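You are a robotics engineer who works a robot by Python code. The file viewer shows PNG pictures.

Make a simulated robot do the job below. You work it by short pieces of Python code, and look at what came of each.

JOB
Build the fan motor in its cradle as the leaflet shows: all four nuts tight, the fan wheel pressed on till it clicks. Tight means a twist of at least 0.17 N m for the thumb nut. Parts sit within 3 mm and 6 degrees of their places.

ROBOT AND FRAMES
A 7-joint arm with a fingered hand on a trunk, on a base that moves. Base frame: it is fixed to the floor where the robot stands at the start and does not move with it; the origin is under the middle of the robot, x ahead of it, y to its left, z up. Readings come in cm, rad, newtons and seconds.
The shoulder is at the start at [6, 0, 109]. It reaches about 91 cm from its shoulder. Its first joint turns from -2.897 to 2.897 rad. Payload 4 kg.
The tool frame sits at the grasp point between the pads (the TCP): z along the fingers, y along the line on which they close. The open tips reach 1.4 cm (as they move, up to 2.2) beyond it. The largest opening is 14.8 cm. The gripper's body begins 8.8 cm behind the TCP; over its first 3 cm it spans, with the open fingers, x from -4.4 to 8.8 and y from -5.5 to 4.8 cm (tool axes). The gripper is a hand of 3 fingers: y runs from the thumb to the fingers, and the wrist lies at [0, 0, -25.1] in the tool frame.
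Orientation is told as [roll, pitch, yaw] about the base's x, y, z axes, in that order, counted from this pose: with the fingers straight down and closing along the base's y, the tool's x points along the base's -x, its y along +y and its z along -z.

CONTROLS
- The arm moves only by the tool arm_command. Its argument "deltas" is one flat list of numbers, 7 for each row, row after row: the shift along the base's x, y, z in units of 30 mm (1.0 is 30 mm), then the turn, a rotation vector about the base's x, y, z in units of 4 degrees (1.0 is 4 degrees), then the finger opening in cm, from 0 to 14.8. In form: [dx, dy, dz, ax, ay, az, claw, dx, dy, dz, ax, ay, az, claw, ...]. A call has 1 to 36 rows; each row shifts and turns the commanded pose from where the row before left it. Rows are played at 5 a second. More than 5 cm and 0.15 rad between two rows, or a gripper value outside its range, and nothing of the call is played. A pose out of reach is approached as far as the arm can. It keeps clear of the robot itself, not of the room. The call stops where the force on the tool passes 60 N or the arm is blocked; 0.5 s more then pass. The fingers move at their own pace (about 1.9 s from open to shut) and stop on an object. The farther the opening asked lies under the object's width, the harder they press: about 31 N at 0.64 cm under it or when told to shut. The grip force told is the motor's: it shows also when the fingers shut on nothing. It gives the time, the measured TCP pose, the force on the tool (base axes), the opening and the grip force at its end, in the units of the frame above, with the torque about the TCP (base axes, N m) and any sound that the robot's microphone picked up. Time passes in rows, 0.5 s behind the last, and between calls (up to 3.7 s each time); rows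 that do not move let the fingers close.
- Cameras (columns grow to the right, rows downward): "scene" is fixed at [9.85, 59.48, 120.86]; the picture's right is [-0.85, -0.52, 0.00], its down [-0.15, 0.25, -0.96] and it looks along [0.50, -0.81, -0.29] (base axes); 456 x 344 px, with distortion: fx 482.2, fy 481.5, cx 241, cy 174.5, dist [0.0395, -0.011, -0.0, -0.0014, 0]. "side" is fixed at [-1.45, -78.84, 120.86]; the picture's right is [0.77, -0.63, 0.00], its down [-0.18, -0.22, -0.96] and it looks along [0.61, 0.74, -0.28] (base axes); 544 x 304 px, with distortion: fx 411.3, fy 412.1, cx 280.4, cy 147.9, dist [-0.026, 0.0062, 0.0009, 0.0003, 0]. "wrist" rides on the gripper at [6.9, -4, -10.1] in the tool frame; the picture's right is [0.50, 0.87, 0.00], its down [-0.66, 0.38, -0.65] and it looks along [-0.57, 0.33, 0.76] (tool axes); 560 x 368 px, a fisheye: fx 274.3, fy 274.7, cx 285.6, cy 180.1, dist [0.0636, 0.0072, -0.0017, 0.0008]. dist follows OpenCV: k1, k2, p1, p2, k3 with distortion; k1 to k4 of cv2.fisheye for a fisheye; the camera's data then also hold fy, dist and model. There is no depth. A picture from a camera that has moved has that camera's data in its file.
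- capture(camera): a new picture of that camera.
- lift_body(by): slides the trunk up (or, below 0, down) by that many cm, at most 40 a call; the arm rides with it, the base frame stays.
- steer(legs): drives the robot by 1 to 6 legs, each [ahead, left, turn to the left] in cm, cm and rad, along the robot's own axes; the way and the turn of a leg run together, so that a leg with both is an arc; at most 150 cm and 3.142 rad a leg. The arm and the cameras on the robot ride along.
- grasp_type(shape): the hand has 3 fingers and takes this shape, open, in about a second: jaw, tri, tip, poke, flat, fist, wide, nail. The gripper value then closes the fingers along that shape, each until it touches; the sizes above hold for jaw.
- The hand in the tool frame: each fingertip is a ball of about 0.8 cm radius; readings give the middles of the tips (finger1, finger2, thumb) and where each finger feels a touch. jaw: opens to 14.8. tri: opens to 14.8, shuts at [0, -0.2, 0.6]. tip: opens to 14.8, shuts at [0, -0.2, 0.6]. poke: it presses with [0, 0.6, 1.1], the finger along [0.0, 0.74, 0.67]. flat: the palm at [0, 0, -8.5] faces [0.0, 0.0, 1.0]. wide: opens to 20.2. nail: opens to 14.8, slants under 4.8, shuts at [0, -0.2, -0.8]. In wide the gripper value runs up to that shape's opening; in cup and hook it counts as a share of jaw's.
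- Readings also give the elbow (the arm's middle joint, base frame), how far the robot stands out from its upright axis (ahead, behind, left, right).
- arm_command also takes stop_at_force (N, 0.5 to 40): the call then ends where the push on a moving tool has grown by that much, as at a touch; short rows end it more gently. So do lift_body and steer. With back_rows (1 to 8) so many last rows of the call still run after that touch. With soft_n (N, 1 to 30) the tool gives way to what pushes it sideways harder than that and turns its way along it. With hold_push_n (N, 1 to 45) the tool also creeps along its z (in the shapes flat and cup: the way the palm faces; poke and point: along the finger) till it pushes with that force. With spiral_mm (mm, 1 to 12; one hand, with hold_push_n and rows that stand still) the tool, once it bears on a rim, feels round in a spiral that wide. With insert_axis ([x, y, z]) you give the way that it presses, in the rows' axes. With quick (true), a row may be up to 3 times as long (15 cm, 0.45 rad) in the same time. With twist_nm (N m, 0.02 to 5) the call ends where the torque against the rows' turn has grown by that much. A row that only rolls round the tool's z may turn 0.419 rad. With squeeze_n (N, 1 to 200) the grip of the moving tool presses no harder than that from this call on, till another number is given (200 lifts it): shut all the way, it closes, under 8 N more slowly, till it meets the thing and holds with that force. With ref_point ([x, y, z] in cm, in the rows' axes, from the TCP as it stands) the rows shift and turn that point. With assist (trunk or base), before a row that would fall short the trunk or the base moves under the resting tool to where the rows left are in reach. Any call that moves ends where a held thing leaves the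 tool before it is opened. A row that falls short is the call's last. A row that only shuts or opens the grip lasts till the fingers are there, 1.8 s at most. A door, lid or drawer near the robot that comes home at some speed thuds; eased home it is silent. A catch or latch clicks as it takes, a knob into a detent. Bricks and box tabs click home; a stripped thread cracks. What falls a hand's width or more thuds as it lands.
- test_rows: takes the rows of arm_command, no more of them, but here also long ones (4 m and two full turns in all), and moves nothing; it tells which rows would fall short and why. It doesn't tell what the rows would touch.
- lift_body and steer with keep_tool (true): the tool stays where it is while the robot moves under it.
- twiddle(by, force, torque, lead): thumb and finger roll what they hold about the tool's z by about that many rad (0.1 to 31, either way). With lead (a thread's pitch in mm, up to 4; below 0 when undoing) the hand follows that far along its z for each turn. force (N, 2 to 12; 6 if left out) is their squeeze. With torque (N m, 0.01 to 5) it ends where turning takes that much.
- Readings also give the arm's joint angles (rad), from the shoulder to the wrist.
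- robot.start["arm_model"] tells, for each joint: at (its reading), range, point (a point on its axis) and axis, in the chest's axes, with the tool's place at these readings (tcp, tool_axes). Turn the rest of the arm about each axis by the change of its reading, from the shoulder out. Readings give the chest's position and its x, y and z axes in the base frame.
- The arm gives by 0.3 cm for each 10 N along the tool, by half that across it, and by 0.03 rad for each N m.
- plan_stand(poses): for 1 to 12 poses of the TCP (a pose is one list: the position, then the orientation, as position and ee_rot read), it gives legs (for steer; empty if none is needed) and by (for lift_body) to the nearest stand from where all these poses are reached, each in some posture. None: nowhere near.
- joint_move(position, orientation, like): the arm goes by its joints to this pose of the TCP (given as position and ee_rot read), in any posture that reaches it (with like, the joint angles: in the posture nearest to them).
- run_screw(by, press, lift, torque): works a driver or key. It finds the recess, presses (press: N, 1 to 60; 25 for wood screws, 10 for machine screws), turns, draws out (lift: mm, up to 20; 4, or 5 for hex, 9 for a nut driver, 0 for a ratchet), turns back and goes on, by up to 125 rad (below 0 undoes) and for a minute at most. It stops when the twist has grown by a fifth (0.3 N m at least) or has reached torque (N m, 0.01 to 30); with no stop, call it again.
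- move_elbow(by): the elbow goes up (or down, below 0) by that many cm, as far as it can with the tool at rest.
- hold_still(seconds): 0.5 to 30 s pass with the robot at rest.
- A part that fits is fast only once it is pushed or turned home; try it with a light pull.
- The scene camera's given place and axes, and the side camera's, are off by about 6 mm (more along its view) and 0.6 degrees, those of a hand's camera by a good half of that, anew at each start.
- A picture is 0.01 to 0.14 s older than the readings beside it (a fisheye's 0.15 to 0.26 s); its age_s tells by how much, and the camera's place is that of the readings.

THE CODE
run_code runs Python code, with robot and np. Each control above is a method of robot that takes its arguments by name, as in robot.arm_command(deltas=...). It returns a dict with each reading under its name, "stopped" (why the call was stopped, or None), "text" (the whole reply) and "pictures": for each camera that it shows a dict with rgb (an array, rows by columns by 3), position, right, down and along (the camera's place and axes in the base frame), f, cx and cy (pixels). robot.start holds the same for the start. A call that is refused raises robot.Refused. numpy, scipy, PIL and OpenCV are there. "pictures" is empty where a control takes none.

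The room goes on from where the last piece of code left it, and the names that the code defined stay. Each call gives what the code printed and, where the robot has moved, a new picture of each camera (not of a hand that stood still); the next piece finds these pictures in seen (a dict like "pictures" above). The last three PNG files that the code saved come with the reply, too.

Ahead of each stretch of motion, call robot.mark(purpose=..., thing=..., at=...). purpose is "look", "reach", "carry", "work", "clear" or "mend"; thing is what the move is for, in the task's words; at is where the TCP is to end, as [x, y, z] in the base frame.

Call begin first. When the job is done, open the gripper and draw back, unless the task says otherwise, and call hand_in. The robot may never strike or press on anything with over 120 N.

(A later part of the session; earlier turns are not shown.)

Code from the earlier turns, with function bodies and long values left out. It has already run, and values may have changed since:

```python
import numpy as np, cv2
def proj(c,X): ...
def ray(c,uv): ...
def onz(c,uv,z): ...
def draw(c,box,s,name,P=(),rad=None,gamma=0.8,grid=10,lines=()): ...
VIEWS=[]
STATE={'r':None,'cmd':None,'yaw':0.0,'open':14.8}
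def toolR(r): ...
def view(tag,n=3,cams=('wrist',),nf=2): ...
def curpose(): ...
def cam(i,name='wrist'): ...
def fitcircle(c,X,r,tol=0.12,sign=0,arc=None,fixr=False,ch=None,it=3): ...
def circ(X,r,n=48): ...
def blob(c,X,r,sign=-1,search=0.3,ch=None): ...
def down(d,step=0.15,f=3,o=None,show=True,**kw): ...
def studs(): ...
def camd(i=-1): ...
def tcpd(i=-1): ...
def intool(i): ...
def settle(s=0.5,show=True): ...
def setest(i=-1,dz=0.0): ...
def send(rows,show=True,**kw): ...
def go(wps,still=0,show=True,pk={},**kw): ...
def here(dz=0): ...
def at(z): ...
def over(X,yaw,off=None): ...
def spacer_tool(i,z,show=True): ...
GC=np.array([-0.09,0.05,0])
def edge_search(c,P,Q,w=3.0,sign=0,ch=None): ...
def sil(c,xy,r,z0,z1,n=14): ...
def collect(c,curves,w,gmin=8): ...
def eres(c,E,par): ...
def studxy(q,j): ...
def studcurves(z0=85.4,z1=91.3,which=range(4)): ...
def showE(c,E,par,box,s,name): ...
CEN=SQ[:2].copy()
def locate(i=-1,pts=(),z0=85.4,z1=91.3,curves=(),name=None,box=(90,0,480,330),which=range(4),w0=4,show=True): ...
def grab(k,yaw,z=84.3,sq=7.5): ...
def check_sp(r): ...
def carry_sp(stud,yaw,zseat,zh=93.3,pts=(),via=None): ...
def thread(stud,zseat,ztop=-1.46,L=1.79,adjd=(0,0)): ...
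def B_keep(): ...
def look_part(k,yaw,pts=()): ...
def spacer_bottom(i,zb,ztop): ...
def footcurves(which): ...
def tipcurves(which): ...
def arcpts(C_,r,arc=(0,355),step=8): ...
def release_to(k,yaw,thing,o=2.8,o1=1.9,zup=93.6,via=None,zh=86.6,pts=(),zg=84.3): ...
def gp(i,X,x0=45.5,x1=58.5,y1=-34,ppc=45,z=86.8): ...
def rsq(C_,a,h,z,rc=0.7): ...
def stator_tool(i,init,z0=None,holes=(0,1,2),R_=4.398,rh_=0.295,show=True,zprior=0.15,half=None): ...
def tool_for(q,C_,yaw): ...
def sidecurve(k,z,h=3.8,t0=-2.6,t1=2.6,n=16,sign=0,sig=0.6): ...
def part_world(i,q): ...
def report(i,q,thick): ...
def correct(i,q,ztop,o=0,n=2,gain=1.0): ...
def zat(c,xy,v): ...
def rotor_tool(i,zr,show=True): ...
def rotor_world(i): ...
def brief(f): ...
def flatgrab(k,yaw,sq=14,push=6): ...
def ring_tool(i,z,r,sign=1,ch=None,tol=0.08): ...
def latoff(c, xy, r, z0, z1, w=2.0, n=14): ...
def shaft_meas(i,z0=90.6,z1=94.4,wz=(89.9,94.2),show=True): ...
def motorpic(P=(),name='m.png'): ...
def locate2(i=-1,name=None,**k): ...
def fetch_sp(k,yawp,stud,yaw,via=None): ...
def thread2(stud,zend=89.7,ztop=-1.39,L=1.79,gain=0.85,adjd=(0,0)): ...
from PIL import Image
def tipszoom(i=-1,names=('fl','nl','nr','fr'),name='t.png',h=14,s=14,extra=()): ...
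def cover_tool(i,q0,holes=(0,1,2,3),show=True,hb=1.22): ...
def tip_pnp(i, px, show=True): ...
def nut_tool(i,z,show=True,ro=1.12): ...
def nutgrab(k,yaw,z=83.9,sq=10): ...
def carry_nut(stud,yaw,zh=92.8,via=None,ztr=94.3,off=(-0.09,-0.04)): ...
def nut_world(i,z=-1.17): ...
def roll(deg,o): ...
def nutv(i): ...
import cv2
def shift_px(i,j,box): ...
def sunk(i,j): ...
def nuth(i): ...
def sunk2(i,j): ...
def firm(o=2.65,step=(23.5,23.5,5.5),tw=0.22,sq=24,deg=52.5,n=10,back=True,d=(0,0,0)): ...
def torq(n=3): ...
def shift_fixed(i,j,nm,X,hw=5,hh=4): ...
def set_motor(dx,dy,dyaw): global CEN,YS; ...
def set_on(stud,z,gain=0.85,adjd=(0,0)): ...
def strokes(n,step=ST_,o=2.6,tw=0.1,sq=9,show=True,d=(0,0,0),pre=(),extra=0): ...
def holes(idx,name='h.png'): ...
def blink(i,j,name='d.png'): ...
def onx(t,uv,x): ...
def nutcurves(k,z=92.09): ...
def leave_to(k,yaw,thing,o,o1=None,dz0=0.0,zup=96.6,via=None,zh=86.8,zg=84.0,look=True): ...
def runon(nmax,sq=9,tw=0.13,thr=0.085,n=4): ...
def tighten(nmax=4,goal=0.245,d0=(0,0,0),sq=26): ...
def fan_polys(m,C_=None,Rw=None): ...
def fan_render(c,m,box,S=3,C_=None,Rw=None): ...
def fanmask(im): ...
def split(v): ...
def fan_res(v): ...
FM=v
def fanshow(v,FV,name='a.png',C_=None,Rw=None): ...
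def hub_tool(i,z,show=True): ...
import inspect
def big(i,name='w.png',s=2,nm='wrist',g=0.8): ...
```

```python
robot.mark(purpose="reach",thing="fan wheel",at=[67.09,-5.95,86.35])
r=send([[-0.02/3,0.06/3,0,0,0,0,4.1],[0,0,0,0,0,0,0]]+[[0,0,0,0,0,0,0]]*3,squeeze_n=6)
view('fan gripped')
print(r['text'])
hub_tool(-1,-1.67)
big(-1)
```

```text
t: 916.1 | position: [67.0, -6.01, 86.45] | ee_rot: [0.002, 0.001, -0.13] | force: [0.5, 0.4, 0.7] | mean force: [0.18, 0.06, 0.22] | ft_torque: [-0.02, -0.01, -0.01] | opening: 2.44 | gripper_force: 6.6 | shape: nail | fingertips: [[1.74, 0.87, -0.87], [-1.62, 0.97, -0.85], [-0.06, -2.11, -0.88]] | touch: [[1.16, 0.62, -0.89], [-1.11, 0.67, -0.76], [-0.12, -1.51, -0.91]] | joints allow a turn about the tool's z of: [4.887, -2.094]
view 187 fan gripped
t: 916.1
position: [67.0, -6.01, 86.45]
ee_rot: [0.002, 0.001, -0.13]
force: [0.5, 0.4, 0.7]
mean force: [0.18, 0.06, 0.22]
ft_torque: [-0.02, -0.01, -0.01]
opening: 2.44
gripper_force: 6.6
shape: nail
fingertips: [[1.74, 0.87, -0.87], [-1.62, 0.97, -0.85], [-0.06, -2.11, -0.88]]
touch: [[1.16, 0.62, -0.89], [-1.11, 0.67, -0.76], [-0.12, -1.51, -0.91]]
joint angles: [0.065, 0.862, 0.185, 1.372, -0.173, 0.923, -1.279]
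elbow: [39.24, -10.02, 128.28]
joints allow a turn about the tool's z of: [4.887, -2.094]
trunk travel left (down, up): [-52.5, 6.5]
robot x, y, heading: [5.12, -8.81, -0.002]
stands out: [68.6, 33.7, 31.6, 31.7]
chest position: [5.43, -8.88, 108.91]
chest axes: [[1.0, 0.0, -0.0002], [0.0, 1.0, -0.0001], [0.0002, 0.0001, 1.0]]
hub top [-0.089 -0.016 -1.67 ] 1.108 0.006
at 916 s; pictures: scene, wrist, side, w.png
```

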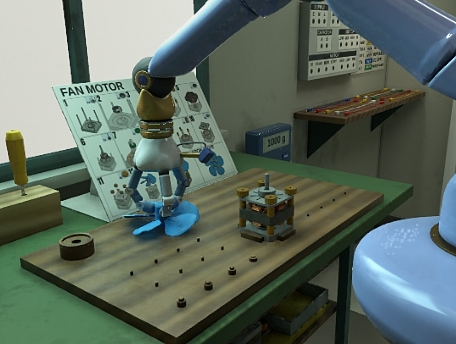

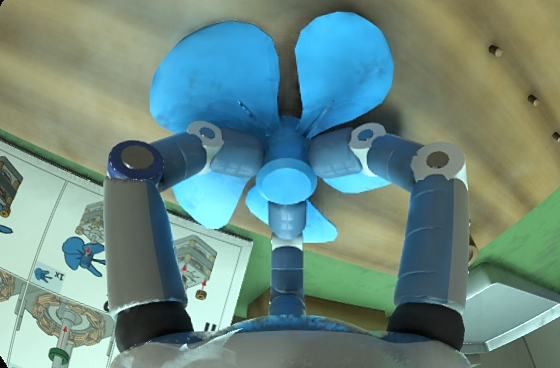

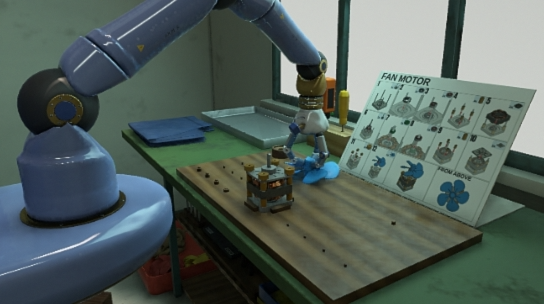

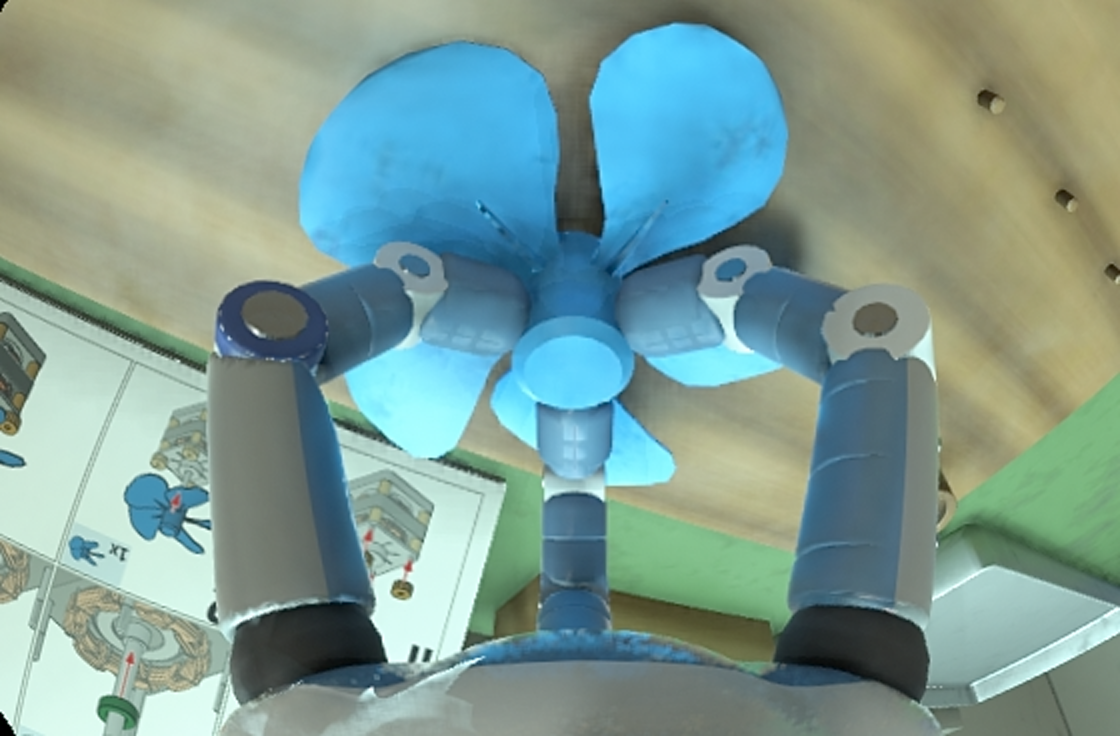

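```python
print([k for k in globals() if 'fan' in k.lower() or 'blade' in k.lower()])
import dis
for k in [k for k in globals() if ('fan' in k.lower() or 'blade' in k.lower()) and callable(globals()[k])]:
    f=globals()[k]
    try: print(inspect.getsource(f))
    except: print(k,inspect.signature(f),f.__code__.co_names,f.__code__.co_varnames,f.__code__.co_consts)
A=VIEWS[186]['wrist']['rgb'].mean(2);B=VIEWS[187]['wrist']['rgb'].mean(2)
Image.fromarray(cv2.resize(np.clip(np.dstack([A,B,B]),0,255).astype(np.uint8)[0:260,130:420],None,fx=4,fy=4,interpolation=cv2.INTER_CUBIC)).save('d.png')
```

```text
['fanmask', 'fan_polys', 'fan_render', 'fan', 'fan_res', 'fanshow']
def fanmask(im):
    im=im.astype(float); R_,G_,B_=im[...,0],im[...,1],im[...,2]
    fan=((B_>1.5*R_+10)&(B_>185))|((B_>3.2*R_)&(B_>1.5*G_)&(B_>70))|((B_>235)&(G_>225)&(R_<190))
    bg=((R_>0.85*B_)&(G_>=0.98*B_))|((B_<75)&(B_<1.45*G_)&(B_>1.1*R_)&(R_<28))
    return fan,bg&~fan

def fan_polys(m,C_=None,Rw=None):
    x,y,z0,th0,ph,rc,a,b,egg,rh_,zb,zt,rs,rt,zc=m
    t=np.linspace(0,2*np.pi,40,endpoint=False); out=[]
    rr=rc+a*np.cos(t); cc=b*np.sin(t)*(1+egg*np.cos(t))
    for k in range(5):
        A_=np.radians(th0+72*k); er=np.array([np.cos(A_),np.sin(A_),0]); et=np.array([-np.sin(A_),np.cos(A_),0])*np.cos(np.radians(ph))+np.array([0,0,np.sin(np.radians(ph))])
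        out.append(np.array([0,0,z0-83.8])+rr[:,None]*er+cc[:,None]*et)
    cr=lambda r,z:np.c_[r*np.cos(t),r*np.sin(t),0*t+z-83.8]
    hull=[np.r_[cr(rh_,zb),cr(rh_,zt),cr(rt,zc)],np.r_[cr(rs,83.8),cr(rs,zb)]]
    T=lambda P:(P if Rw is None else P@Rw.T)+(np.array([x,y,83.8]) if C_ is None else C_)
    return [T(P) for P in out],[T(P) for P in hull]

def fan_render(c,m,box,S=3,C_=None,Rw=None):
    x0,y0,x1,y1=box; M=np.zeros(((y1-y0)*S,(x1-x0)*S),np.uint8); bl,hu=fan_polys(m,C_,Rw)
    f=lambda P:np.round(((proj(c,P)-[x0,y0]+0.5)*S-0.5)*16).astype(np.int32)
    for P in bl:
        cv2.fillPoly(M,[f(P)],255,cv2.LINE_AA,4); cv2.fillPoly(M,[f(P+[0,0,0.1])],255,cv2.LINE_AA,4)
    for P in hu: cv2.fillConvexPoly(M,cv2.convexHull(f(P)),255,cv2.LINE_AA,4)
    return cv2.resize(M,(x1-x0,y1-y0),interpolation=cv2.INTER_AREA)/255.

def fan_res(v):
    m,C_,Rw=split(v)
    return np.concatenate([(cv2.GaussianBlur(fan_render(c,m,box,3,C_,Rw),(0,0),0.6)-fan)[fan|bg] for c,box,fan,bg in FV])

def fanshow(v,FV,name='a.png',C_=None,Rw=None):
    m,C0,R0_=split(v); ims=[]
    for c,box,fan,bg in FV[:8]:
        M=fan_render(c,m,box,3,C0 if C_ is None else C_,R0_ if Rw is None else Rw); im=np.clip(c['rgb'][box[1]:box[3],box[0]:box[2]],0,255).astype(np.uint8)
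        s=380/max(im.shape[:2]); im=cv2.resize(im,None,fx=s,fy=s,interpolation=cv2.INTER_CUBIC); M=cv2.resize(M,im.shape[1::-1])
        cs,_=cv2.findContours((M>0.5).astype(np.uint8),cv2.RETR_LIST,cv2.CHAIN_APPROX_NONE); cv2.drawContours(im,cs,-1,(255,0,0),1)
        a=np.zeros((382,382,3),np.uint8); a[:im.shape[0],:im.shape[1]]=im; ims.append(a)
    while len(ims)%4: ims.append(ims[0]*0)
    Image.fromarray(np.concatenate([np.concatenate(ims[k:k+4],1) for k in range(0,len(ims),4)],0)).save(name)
at 916 s; pictures: d.png
```

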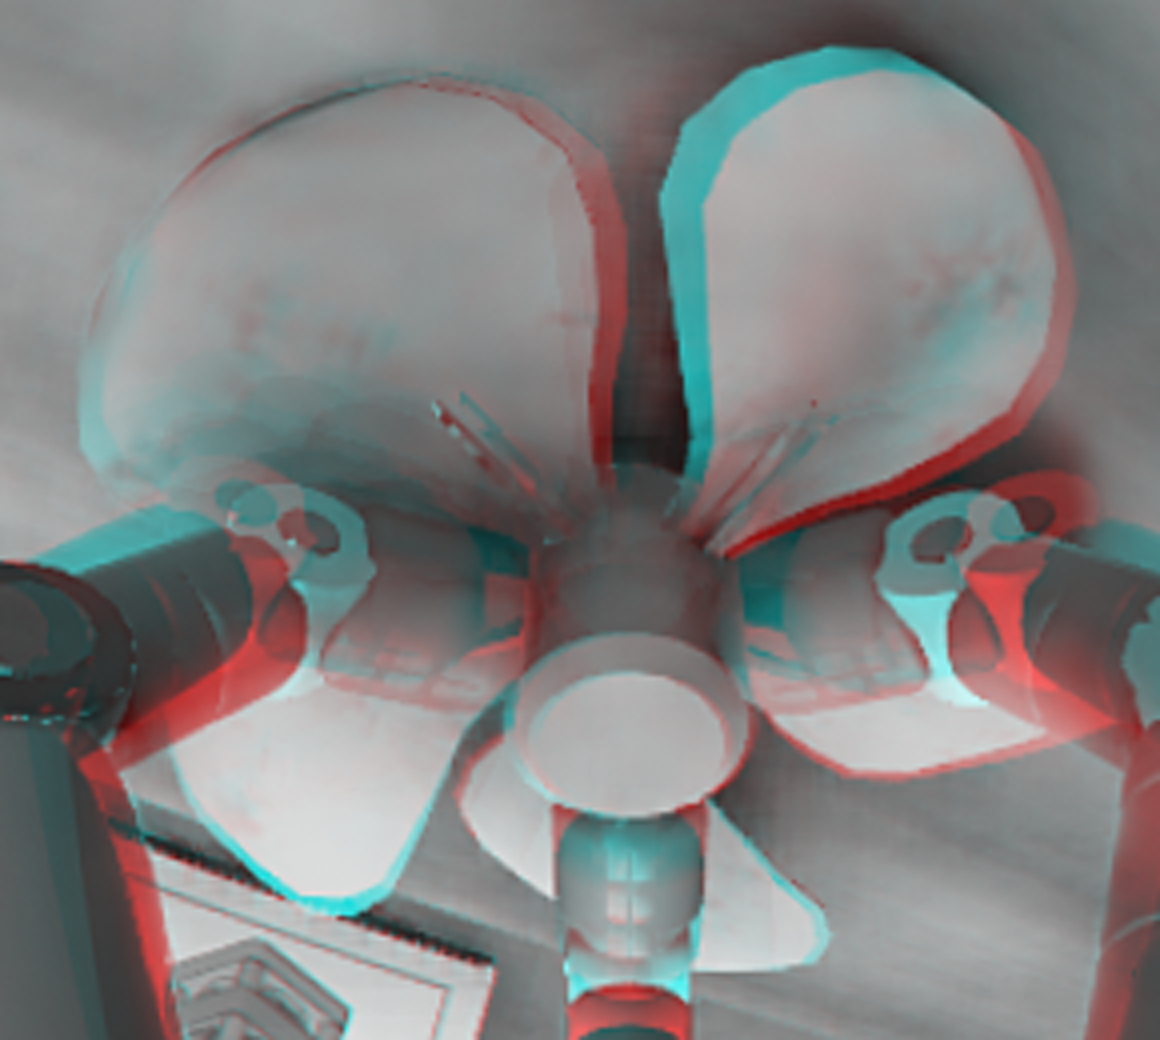

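```python
from scipy.optimize import least_squares
from scipy.ndimage import map_coordinates
from scipy.spatial.transform import Rotation as Rot
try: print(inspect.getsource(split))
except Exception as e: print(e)
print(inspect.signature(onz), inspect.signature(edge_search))
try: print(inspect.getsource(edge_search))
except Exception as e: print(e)
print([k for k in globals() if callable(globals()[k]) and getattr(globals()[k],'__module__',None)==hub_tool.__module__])
c=intool(186); print({k:(v if k!='rgb' else None) for k,v in c.items()})
```

```text
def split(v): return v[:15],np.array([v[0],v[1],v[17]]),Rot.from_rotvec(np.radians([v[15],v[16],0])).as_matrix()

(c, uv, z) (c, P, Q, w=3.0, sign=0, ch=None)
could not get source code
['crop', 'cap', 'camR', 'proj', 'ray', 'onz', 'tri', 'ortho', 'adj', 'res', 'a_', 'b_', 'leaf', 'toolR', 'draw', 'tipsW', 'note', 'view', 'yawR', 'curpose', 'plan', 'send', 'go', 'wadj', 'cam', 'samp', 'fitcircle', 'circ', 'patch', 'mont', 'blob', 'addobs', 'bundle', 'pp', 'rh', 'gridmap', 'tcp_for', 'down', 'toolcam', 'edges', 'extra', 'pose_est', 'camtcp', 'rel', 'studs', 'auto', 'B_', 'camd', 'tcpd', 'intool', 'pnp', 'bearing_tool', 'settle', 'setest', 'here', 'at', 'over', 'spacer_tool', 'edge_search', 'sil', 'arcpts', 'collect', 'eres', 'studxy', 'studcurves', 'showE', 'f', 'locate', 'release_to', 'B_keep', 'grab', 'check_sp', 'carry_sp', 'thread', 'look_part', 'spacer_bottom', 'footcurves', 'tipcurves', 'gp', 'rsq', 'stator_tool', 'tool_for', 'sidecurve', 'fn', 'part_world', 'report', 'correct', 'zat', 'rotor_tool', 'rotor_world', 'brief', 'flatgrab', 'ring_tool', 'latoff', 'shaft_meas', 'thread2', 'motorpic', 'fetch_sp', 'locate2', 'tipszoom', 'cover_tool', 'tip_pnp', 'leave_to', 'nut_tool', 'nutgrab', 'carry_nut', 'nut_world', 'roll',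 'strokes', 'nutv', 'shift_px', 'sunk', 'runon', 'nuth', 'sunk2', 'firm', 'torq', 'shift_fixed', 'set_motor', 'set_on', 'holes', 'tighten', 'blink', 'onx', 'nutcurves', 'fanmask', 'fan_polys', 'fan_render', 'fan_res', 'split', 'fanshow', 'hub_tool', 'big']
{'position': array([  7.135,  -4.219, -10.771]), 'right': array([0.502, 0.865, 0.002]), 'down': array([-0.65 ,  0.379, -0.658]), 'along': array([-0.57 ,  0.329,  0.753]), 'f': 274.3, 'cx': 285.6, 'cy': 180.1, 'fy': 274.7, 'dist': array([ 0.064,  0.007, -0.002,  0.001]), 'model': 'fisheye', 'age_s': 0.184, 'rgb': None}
at 916 s; pictures: none, as the robot has not moved
```

```python
def cs(im,uv): return np.stack([map_coordinates(im[...,k],[uv[...,1],uv[...,0]],order=1,mode='nearest') for k in range(3)],-1)
def fanedge(im,uv,nn,w=3.0):
    s=np.arange(-w,w+.01,0.1); pts=uv[:,None]+s[None,:,None]*nn[:,None]
    tt=np.c_[-nn[:,1],nn[:,0]]
    C=sum(cs(im,pts+k*tt[:,None]) for k in(-1,0,1))/3
    f=C[...,2]          # blue falls outward
    from scipy.ndimage import gaussian_filter1d as g1
    g=-g1(f,5,axis=1,order=1,mode='nearest')*10
    k=g.argmax(1); return s[k],g.max(1),(k>1)&(k<len(s)-2)
im0=VIEWS[186]['wrist']['rgb'].astype(float)
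m_=((im0[...,2]>1.5*im0[...,0]+10)&(im0[...,2]>185))|((im0[...,2]>235)&(im0[...,1]>225)&(im0[...,0]<190))
m_=cv2.morphologyEx(m_.astype(np.uint8),cv2.MORPH_OPEN,np.ones((3,3)))
cs_,_=cv2.findContours(m_,cv2.RETR_EXTERNAL,cv2.CHAIN_APPROX_NONE)
from scipy.ndimage import gaussian_filter1d as g1
UV=[];NN=[]
for q in cs_:
    q=q[:,0].astype(float)
    if len(q)<40: continue
    qs=g1(q,2,axis=0,mode='wrap'); t=g1(q,2.5,axis=0,order=1,mode='wrap'); t/=np.linalg.norm(t,axis=1)[:,None]+1e-9
    n=np.c_[-t[:,1],t[:,0]]
    if (map_coordinates(m_.astype(float),(qs+3*n)[:,::-1].T,order=1)).mean()>0.5: n=-n
    UV.append(qs[::2]);NN.append(n[::2])
UV=np.concatenate(UV);NN=np.concatenate(NN)
s,g,ok=fanedge(im0,UV,NN); out=cs(im0,UV+NN*4.5); ok&=(g>15)&(out[:,0]>0.8*out[:,2])|((g>15)&ok&(out[:,2]<80)&(UV[:,1]<110)&(abs(UV[:,0]-295)<20))
UV=(UV+s[:,None]*NN)[ok];NN=NN[ok]
# blade planes in the tool frame of view 186
cw=cam(186); m,C0,Rw0=split(FM); bl,_=fan_polys(m,C0,Rw0)
t186=intool(186)
dW=np.array([ray(cw,u) for u in UV]); dT=np.array([ray(t186,u) for u in UV])
dW/=np.linalg.norm(dW,axis=1)[:,None]; dT/=np.linalg.norm(dT,axis=1)[:,None]
best=np.full(len(UV),1e9); rng=np.zeros(len(UV)); bid=np.zeros(len(UV),int)
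for k,P in enumerate(bl):
    c0=P.mean(0); n=np.linalg.svd(P-c0)[2][2]
    tt=((c0-cw['position'])@n)/(dW@n)
    pu=proj(cw,P); pu=np.concatenate([pu+(np.roll(pu,-1,0)-pu)*a for a in(0,.25,.5,.75)])
    d=np.linalg.norm(UV[:,None]-pu[None],axis=2).min(1)
    u=d<best; best[u]=d[u]; rng[u]=tt[u]; bid[u]=k
keep=best<7
FP=(t186['position']+dT*rng[:,None])[keep]
dT2=np.array([ray(t186,u) for u in UV+NN]); dT2/=np.linalg.norm(dT2,axis=1)[:,None]
FQ=(t186['position']+dT2*rng[:,None])[keep]; FB=bid[keep]
print(len(FP),np.bincount(FB),np.median(best), FP[:,2].min(),FP[:,2].max())
H0=np.array([-0.03,0.073,-1.67]); 
def fantrack(i,v0=None,name='a.png',show=True):
    t=intool(i); im=t['rgb'].astype(float); v=np.zeros(6) if v0 is None else np.array(v0,float)
    T=lambda v,P:(P-H0)@Rot.from_rotvec(np.radians(v[3:])).as_matrix().T+H0+v[:3]
    a=np.linspace(0,2*np.pi,36,endpoint=False); ring=H0+1.087*np.c_[np.cos(a),np.sin(a),0*a]
    Xh,rh1=hub_tool(i,-1.67,False); X0,r0=hub_tool(186,-1.67,False)
    uh=proj(t,Xh[None])[0]
    for w in(12,8,4,2.5,2.5):
        u=proj(t,T(v,FP)); nn=proj(t,T(v,FQ))-u; nn/=np.linalg.norm(nn,axis=1)[:,None]
        s,g,ok=fanedge(im,u,nn,w); e=u+s[:,None]*nn; ins=cs(im,e-nn*3); ok&=(g>10)&(ins[:,2]>1.3*ins[:,0])&(ins[:,2]>150)
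        def rs(v): return np.r_[((proj(t,T(v,FP[ok]))-e[ok])*nn[ok]).sum(1),4*(proj(t,T(v,H0[None]))[0]-uh)]
        o=least_squares(rs,v,loss='soft_l1',f_scale=0.4); v=o.x
    J=o.jac; sd=np.sqrt(np.diag(np.linalg.inv(J.T@J)))*np.std(o.fun)
    ax=Rot.from_rotvec(np.radians(v[3:])).apply([0,0,1]); top=H0+v[:3]; bot=top+4.2*ax
    if show:
        print('fan',i,'v',v.round(3),'sd',sd.round(3),'n',ok.sum(),'rms',np.sqrt(np.mean(o.fun**2)).round(2),'med',np.median(abs(o.fun)).round(2))
        print('  top',top.round(3),'bottom',bot.round(3),'tilt',np.degrees(np.arccos(ax[2])).round(2))
        a_=draw(t,(130,0,420,260),4,None)
        for p,k in zip(proj(t,T(v,FP)),ok): cv2.circle(a_,tuple(np.round((p-[130,0]+.5)*4-.5).astype(int).tolist()),2,(255,0,0) if k else (255,255,0),-1)
        Image.fromarray(a_).save(name)
    return v,top,bot,ax
fantrack(186); FV187=fantrack(187)
```

```text
298 [54 44 73 80 47] 2.8498548828573105 -0.06208047651954551 2.654732942807117
fan 186 v [ 0.     0.    -0.    -0.001 -0.    -0.   ] sd [0.    0.    0.    0.004 0.004 0.003] n 298 rms 0.04 med 0.0
  top [-0.03   0.073 -1.67 ] bottom [-0.03   0.073  2.53 ] tilt 0.0
fan 187 v [ 0.029 -0.142 -0.113  0.244 -0.667 -3.101] sd [0.004 0.003 0.005 0.043 0.049 0.03 ] n 289 rms 0.44 med 0.1
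  top [-0.001 -0.069 -1.783] bottom [-0.05  -0.086  2.417] tilt 0.71
at 916 s; pictures: a.png
```

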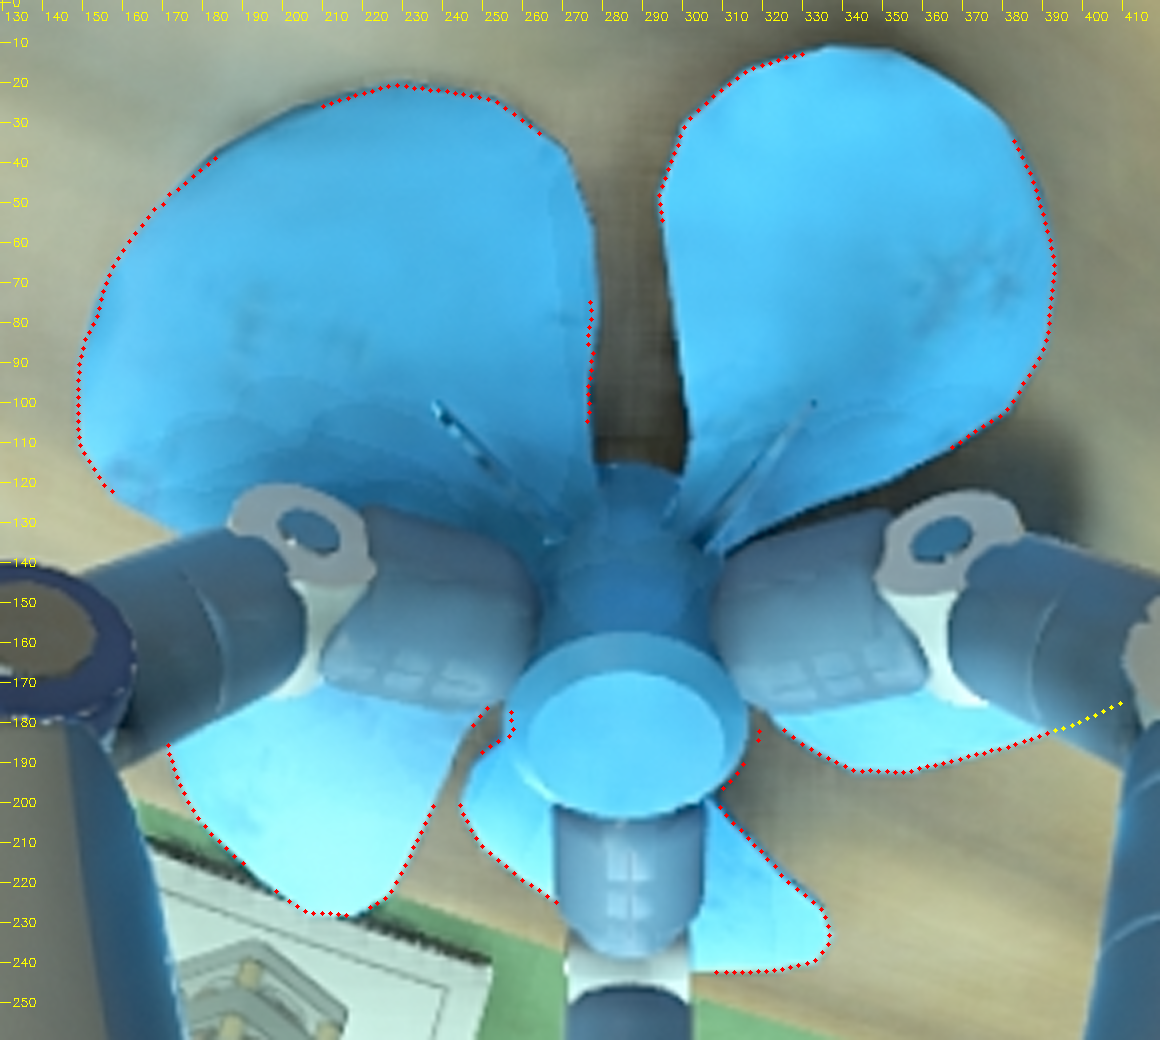

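```python
r=send([[0,0,0,0,0,0,0]]*4,squeeze_n=20)
view('fan firm')
FV=fantrack(-1,FV187[0])
```

```text
t: 917.0 | position: [67.0, -6.01, 86.46] | ee_rot: [0.002, 0.001, -0.13] | force: [0.0, 0.6, 0.3] | mean force: [0.25, -0.15, -0.05] | ft_torque: [-0.01, -0.02, 0.03] | opening: 2.37 | gripper_force: 14.2 | shape: nail | fingertips: [[1.55, 0.87, -0.92], [-1.6, 0.87, -0.87], [-0.06, -2.11, -0.88]] | touch: [[1.14, 0.53, -0.76], [-1.07, 0.73, -0.69], [-0.05, -1.39, -0.81]] | joints allow a turn about the tool's z of: [4.887, -2.094]
view 188 fan firm
fan -1 v [ 0.01  -0.167 -0.149 -0.289 -0.302 -3.474] sd [0.004 0.003 0.005 0.045 0.051 0.031] n 285 rms 0.46 med 0.1
  top [-0.02  -0.094 -1.819] bottom [-0.042 -0.073  2.381] tilt 0.42
at 917 s; pictures: scene, wrist, side, a.png
```

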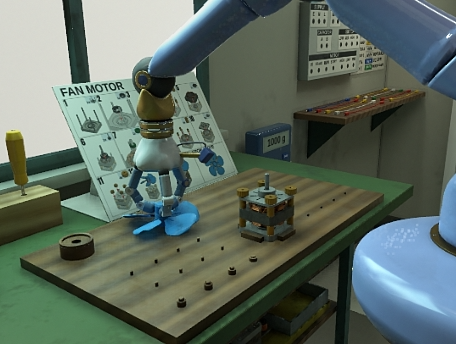

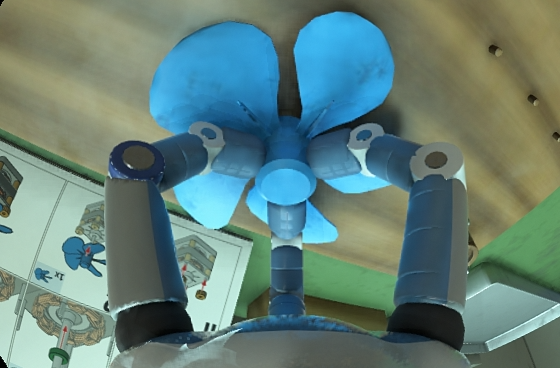

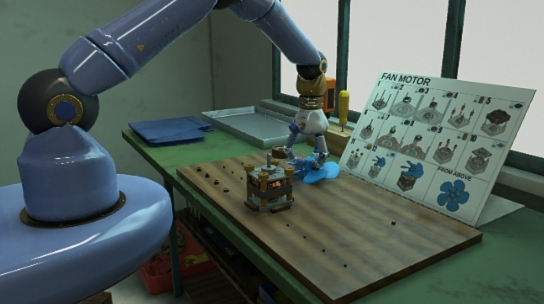

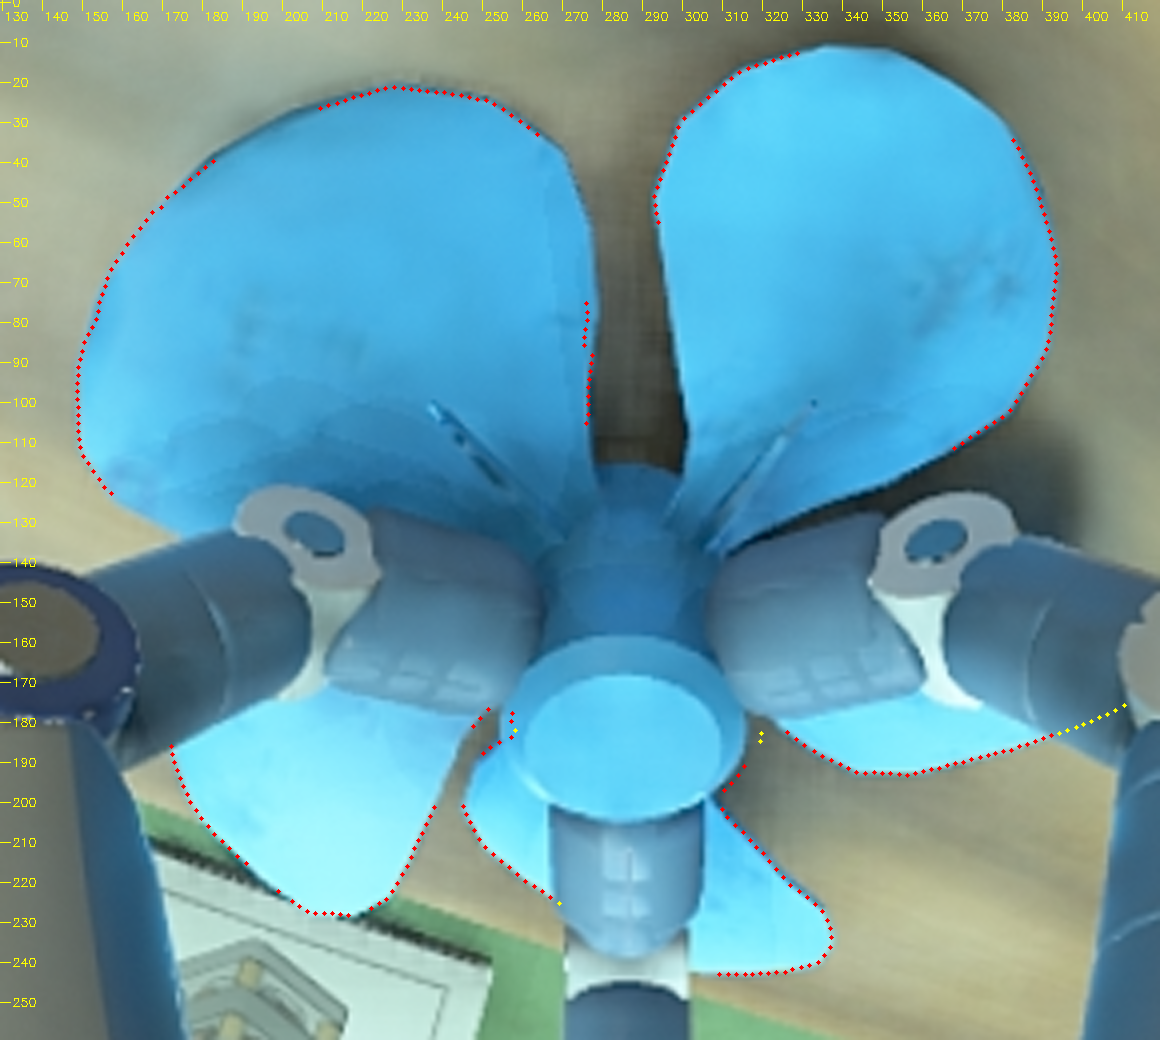

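```python
print(STATE['open'],STATE['est'][0])
p0=here(); YF=-7.3
xy=over([48.50,-13.47],YF,off=FV[2])
print(xy)
robot.mark(purpose="carry",thing="fan wheel",at=[xy[0],xy[1],98.4])
r=go([dict(p=[p0[0],p0[1],88.5],yaw=YF,o=0,v=0.8),dict(p=[p0[0]-0.5,p0[1]-0.2,96],yaw=YF,o=0),dict(p=[60,-8.9,101.0],yaw=YF,o=0),dict(p=[xy[0],xy[1],101.0],yaw=YF,o=0),dict(p=[xy[0],xy[1],98.4],yaw=YF,o=0,v=0.8)],still=3)
view('fan hover',cams=('wrist','side','scene'))
FV=fantrack(-1,FV[0])
motorpic()
```

```text
0.0 [67.091 -5.955 86.35 ]
[ 48.468 -13.393]
Traceback (most recent call last):
  File "code188", line 6, in <module>
    r=go([dict(p=[p0[0],p0[1],88.5],yaw=YF,o=0,v=0.8),dict(p=[p0[0]-0.5,p0[1]-0.2,96],yaw=YF,o=0),dict(p=[60,-8.9,101.0],yaw=YF,o=0),dict(p=[xy[0],xy[1],101.0],yaw=YF,o=0),dict(p=[xy[0],xy[1],98.4],yaw=YF,o=0,v=0.8)],still=3)
AssertionError: 43
at 917 s; pictures: none, as the robot has not moved
```

```python
robot.mark(purpose="carry",thing="fan wheel",at=[float(xy[0]),float(xy[1]),98.4])
r=go([dict(p=at(88.0),o=0,v=5,rnd=0.8),dict(p=at(93.5),v=13),dict(p=[60,-8.8,100.6],v=18,rnd=3),dict(p=[*xy,100.6],yaw=YF,v=18,rnd=1.0),dict(p=[*xy,98.4],v=5)],still=3)
view('fan hover',cams=('wrist','side','scene'))
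FV=fantrack(-1,FV[0])
motorpic()
```

```text
t: 920.7 | position: [48.49, -13.47, 98.45] | ee_rot: [-0.003, 0.003, -0.128] | force: [0.7, 1.2, -0.4] | mean force: [-0.17, 0.23, -0.53] | ft_torque: [0.04, 0.01, 0.02] | opening: 2.36 | gripper_force: 14.2 | shape: nail | fingertips: [[1.55, 0.87, -0.92], [-1.58, 0.84, -0.93], [-0.06, -2.11, -0.88]] | touch: [[1.23, 0.49, -0.65], [-1.06, 0.57, -0.62], [-0.03, -1.4, -0.78]] | joints allow a turn about the tool's z of: [4.712, -1.571]
rows 18 err [ 0.02 -0.08  0.05] rot err deg [-0.15  0.19 -0.03]
view 189 fan hover
fan -1 v [-0.027 -0.192 -0.146 -0.569  0.033 -3.341] sd [0.007 0.005 0.006 0.058 0.065 0.041] n 247 rms 0.54 med 0.2
  top [-0.057 -0.119 -1.816] bottom [-0.053 -0.077  2.384] tilt 0.57
at 921 s; pictures: scene, wrist, side, a.png, m.png
```

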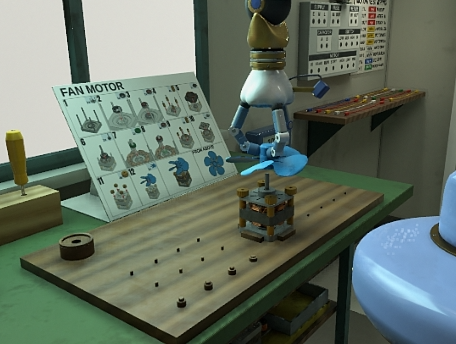

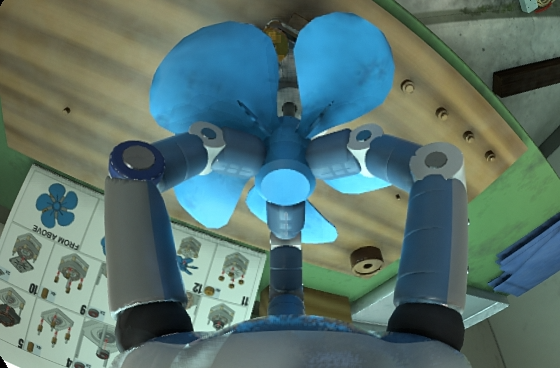

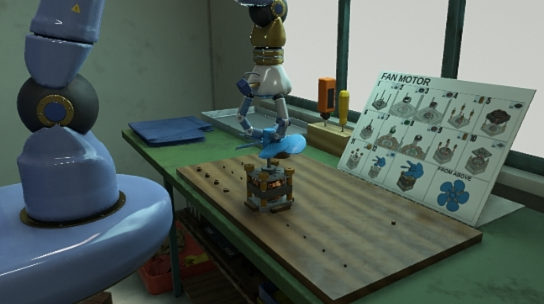

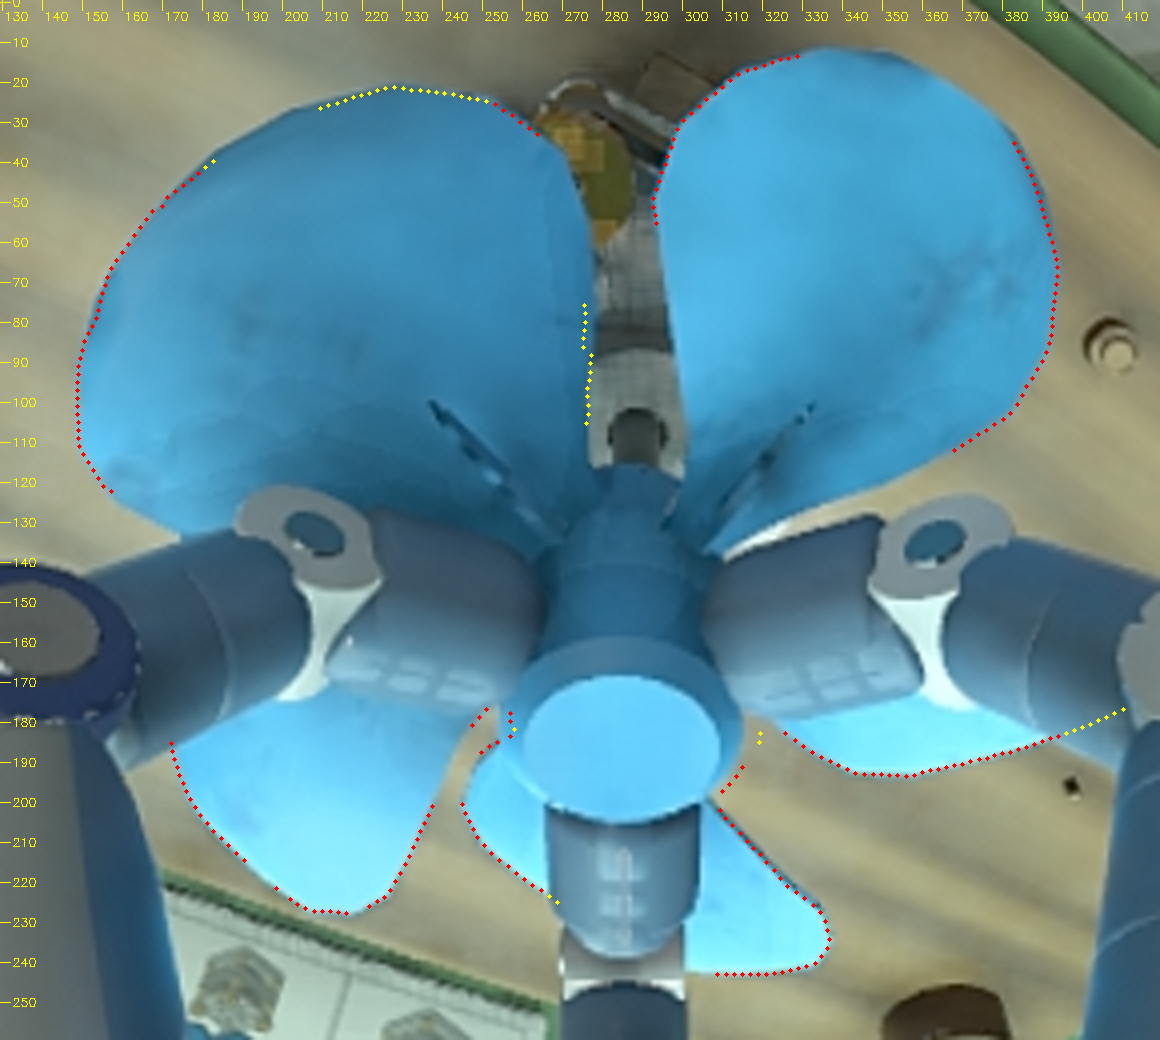

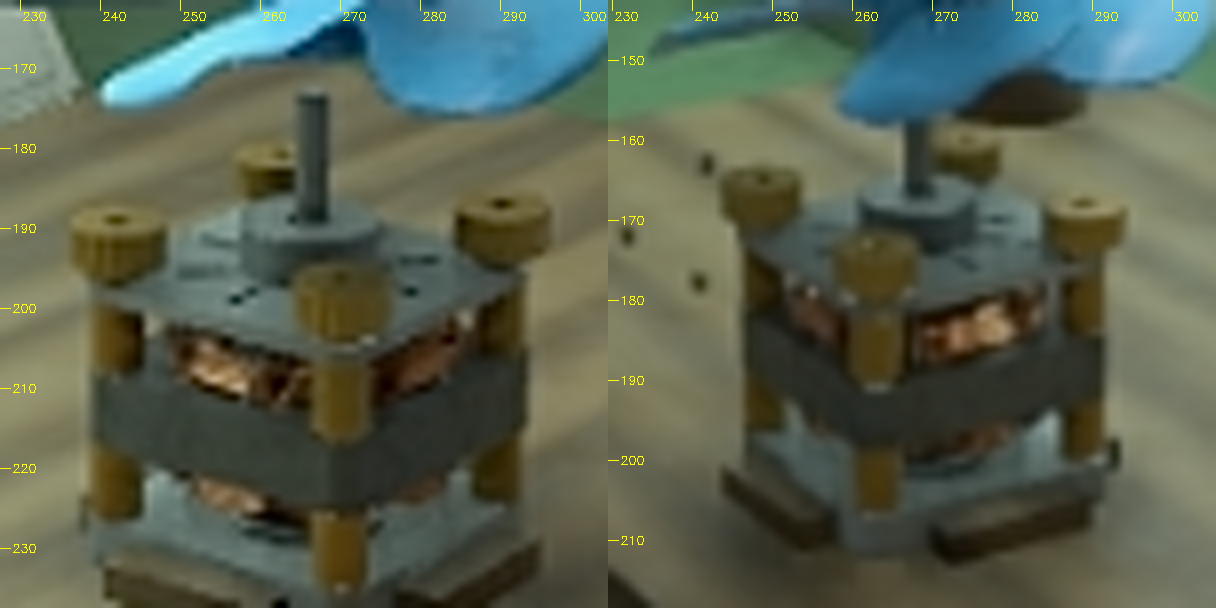

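```python
t=intool(189); zt=98.42-92.0
X=np.array([-0.05,-0.05,zt])
Xb,rb,e=fitcircle(t,X+[0.05,0.08,0],0.5,0.12,1,arc=(-120,60)); print('hole',Xb,rb,e)
Xb2,rb2,e=fitcircle(t,Xb,rb,0.06,1,arc=(-130,70)); print('hole',Xb2,rb2,e)
top,bot,ax=FV[1],FV[2],FV[3]
L=[circ(Xb2,rb2),circ(Xb2,1.55),circ(bot,1.05),circ(bot,1.39),np.array([bot,bot+[0,0,4.04]])]
a=draw(t,(262,78,316,150),14,None,P=[Xb2,bot+[0,0,4.04]],lines=L,gamma=0.7); b=draw(t,(262,78,316,150),14,None,gamma=0.7)
Image.fromarray(np.concatenate([a,b],1)).save('a.png')
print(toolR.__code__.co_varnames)
```

```text
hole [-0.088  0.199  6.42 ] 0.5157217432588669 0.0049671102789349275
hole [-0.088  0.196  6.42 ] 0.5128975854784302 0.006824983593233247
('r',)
at 921 s; pictures: a.png
```

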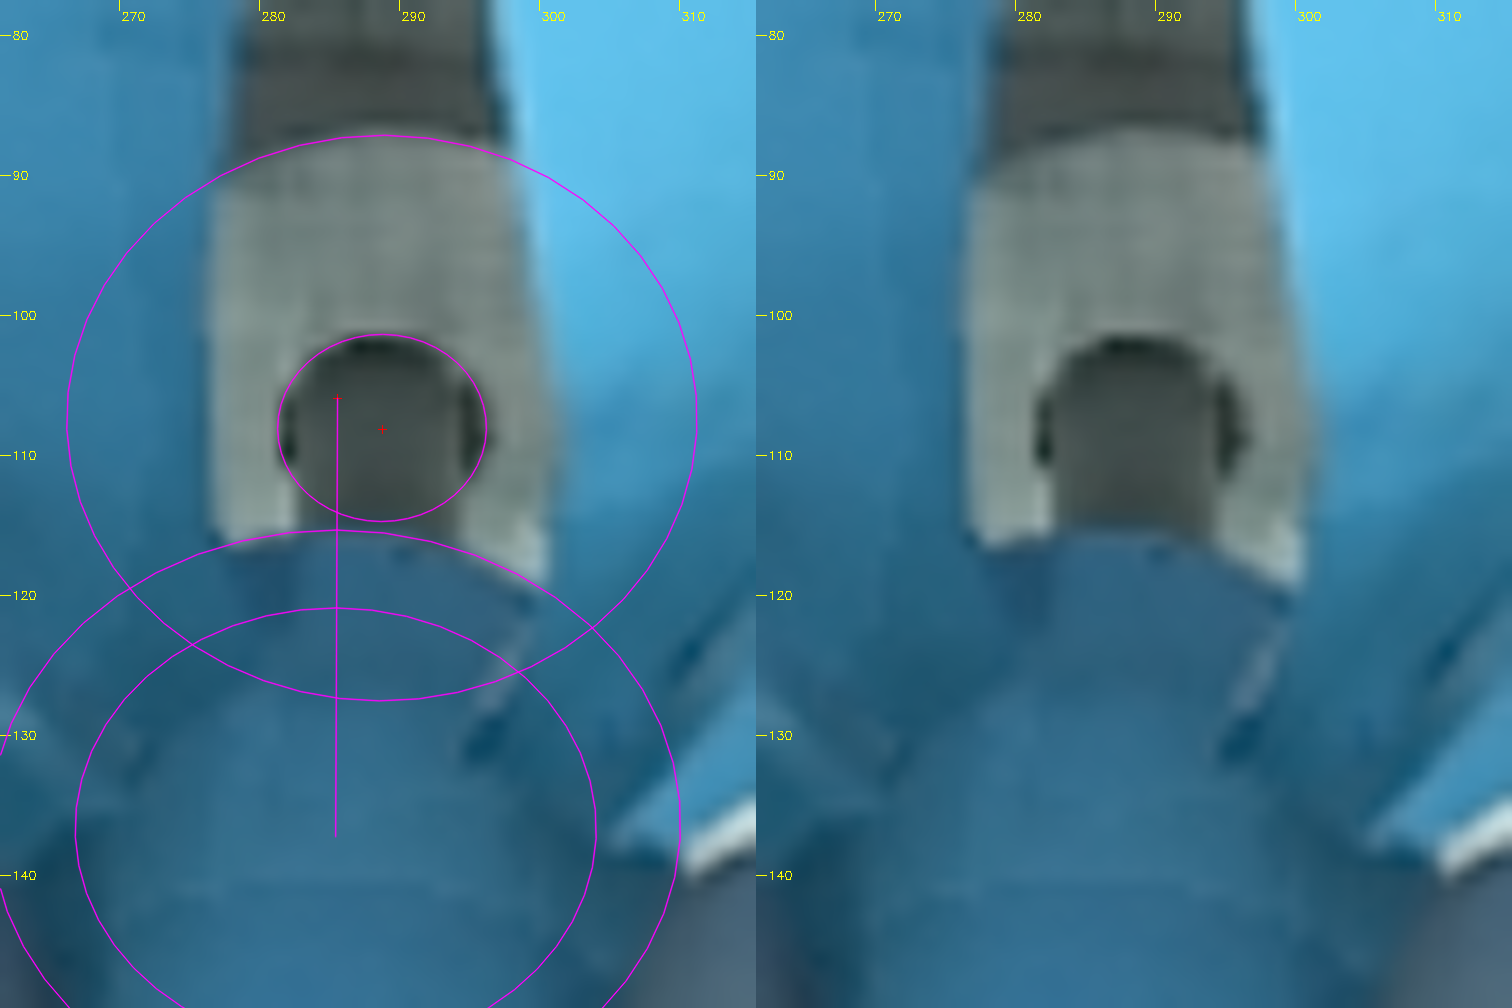

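```python
def fanpic(i,name='m.png',dz=0,P=(),lines=()):
    ims=[]
    for nm in('scene','side'):
        c=cam(i,nm);u=proj(c,np.array([[*CEN,96.5+dz]]))[0]
        ims.append(draw(c,(int(u[0])-30,int(u[1])-36,int(u[0])+30,int(u[1])+40),11,None,P=P,lines=lines,gamma=0.7))
    Image.fromarray(np.concatenate(ims,1)).save(name)
fanpic(189)
for nm in('scene','side'):
    c=cam(189,nm)
    for lab,r_,z0,z1 in(('shaft',0.39,92.6,94.6),('boss',1.55,91.1,91.8),('hub',1.39,98.2,100.0)):
        z,d,wd,good,lat=latoff(c,np.array([48.5,-13.47]),r_,z0,z1,n=8)
        print(nm,lab,lat.round(2),np.round(d,2),np.round(wd,2),good.astype(int))
```

```text
scene shaft [0.88 0.47] [-0.04 -0.04 -0.13  0.03 -0.06 -0.08 -0.06 -0.05] [-0.03 -0.02 -0.1   0.05 -0.05 -0.06 -0.04 -0.04] [1 1 1 1 1 1 1 1]
scene boss [0.88 0.47] [ 0.02  0.    0.08 -0.02 -0.04 -0.09  0.05  0.04] [ 0.   -0.01  0.09  0.02  0.07  0.12 -0.03 -0.02] [1 1 1 1 1 1 1 1]
scene hub [0.88 0.47] [-0.02 -0.06 -0.04 -0.09 -0.08  0.07  0.07 -0.11] [-0.11 -0.05 -0.13 -0.1  -0.1  -0.22 -0.22 -0.12] [1 1 1 1 1 1 1 1]
side shaft [-0.79  0.61] [ 0.2   0.02  0.18  0.13  0.12  0.11 -0.34 -0.01] [-0.11  0.07 -0.1  -0.05 -0.04 -0.04  0.01  0.26] [1 1 1 1 1 1 0 0]
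side boss [-0.79  0.61] [0.14 0.14 0.14 0.14 0.13 0.14 0.14 0.17] [0.04 0.03 0.01 0.02 0.02 0.04 0.06 0.05] [1 1 1 1 1 1 1 1]
side hub [-0.79  0.61] [ 0.12  0.04 -0.23 -0.23 -0.16 -0.16 -0.11 -0.12] [ 0.02 -0.14  0.03  0.   -0.13  0.02 -0.03 -0.02] [1 1 1 1 1 1 1 1]
at 921 s; pictures: m.png
```

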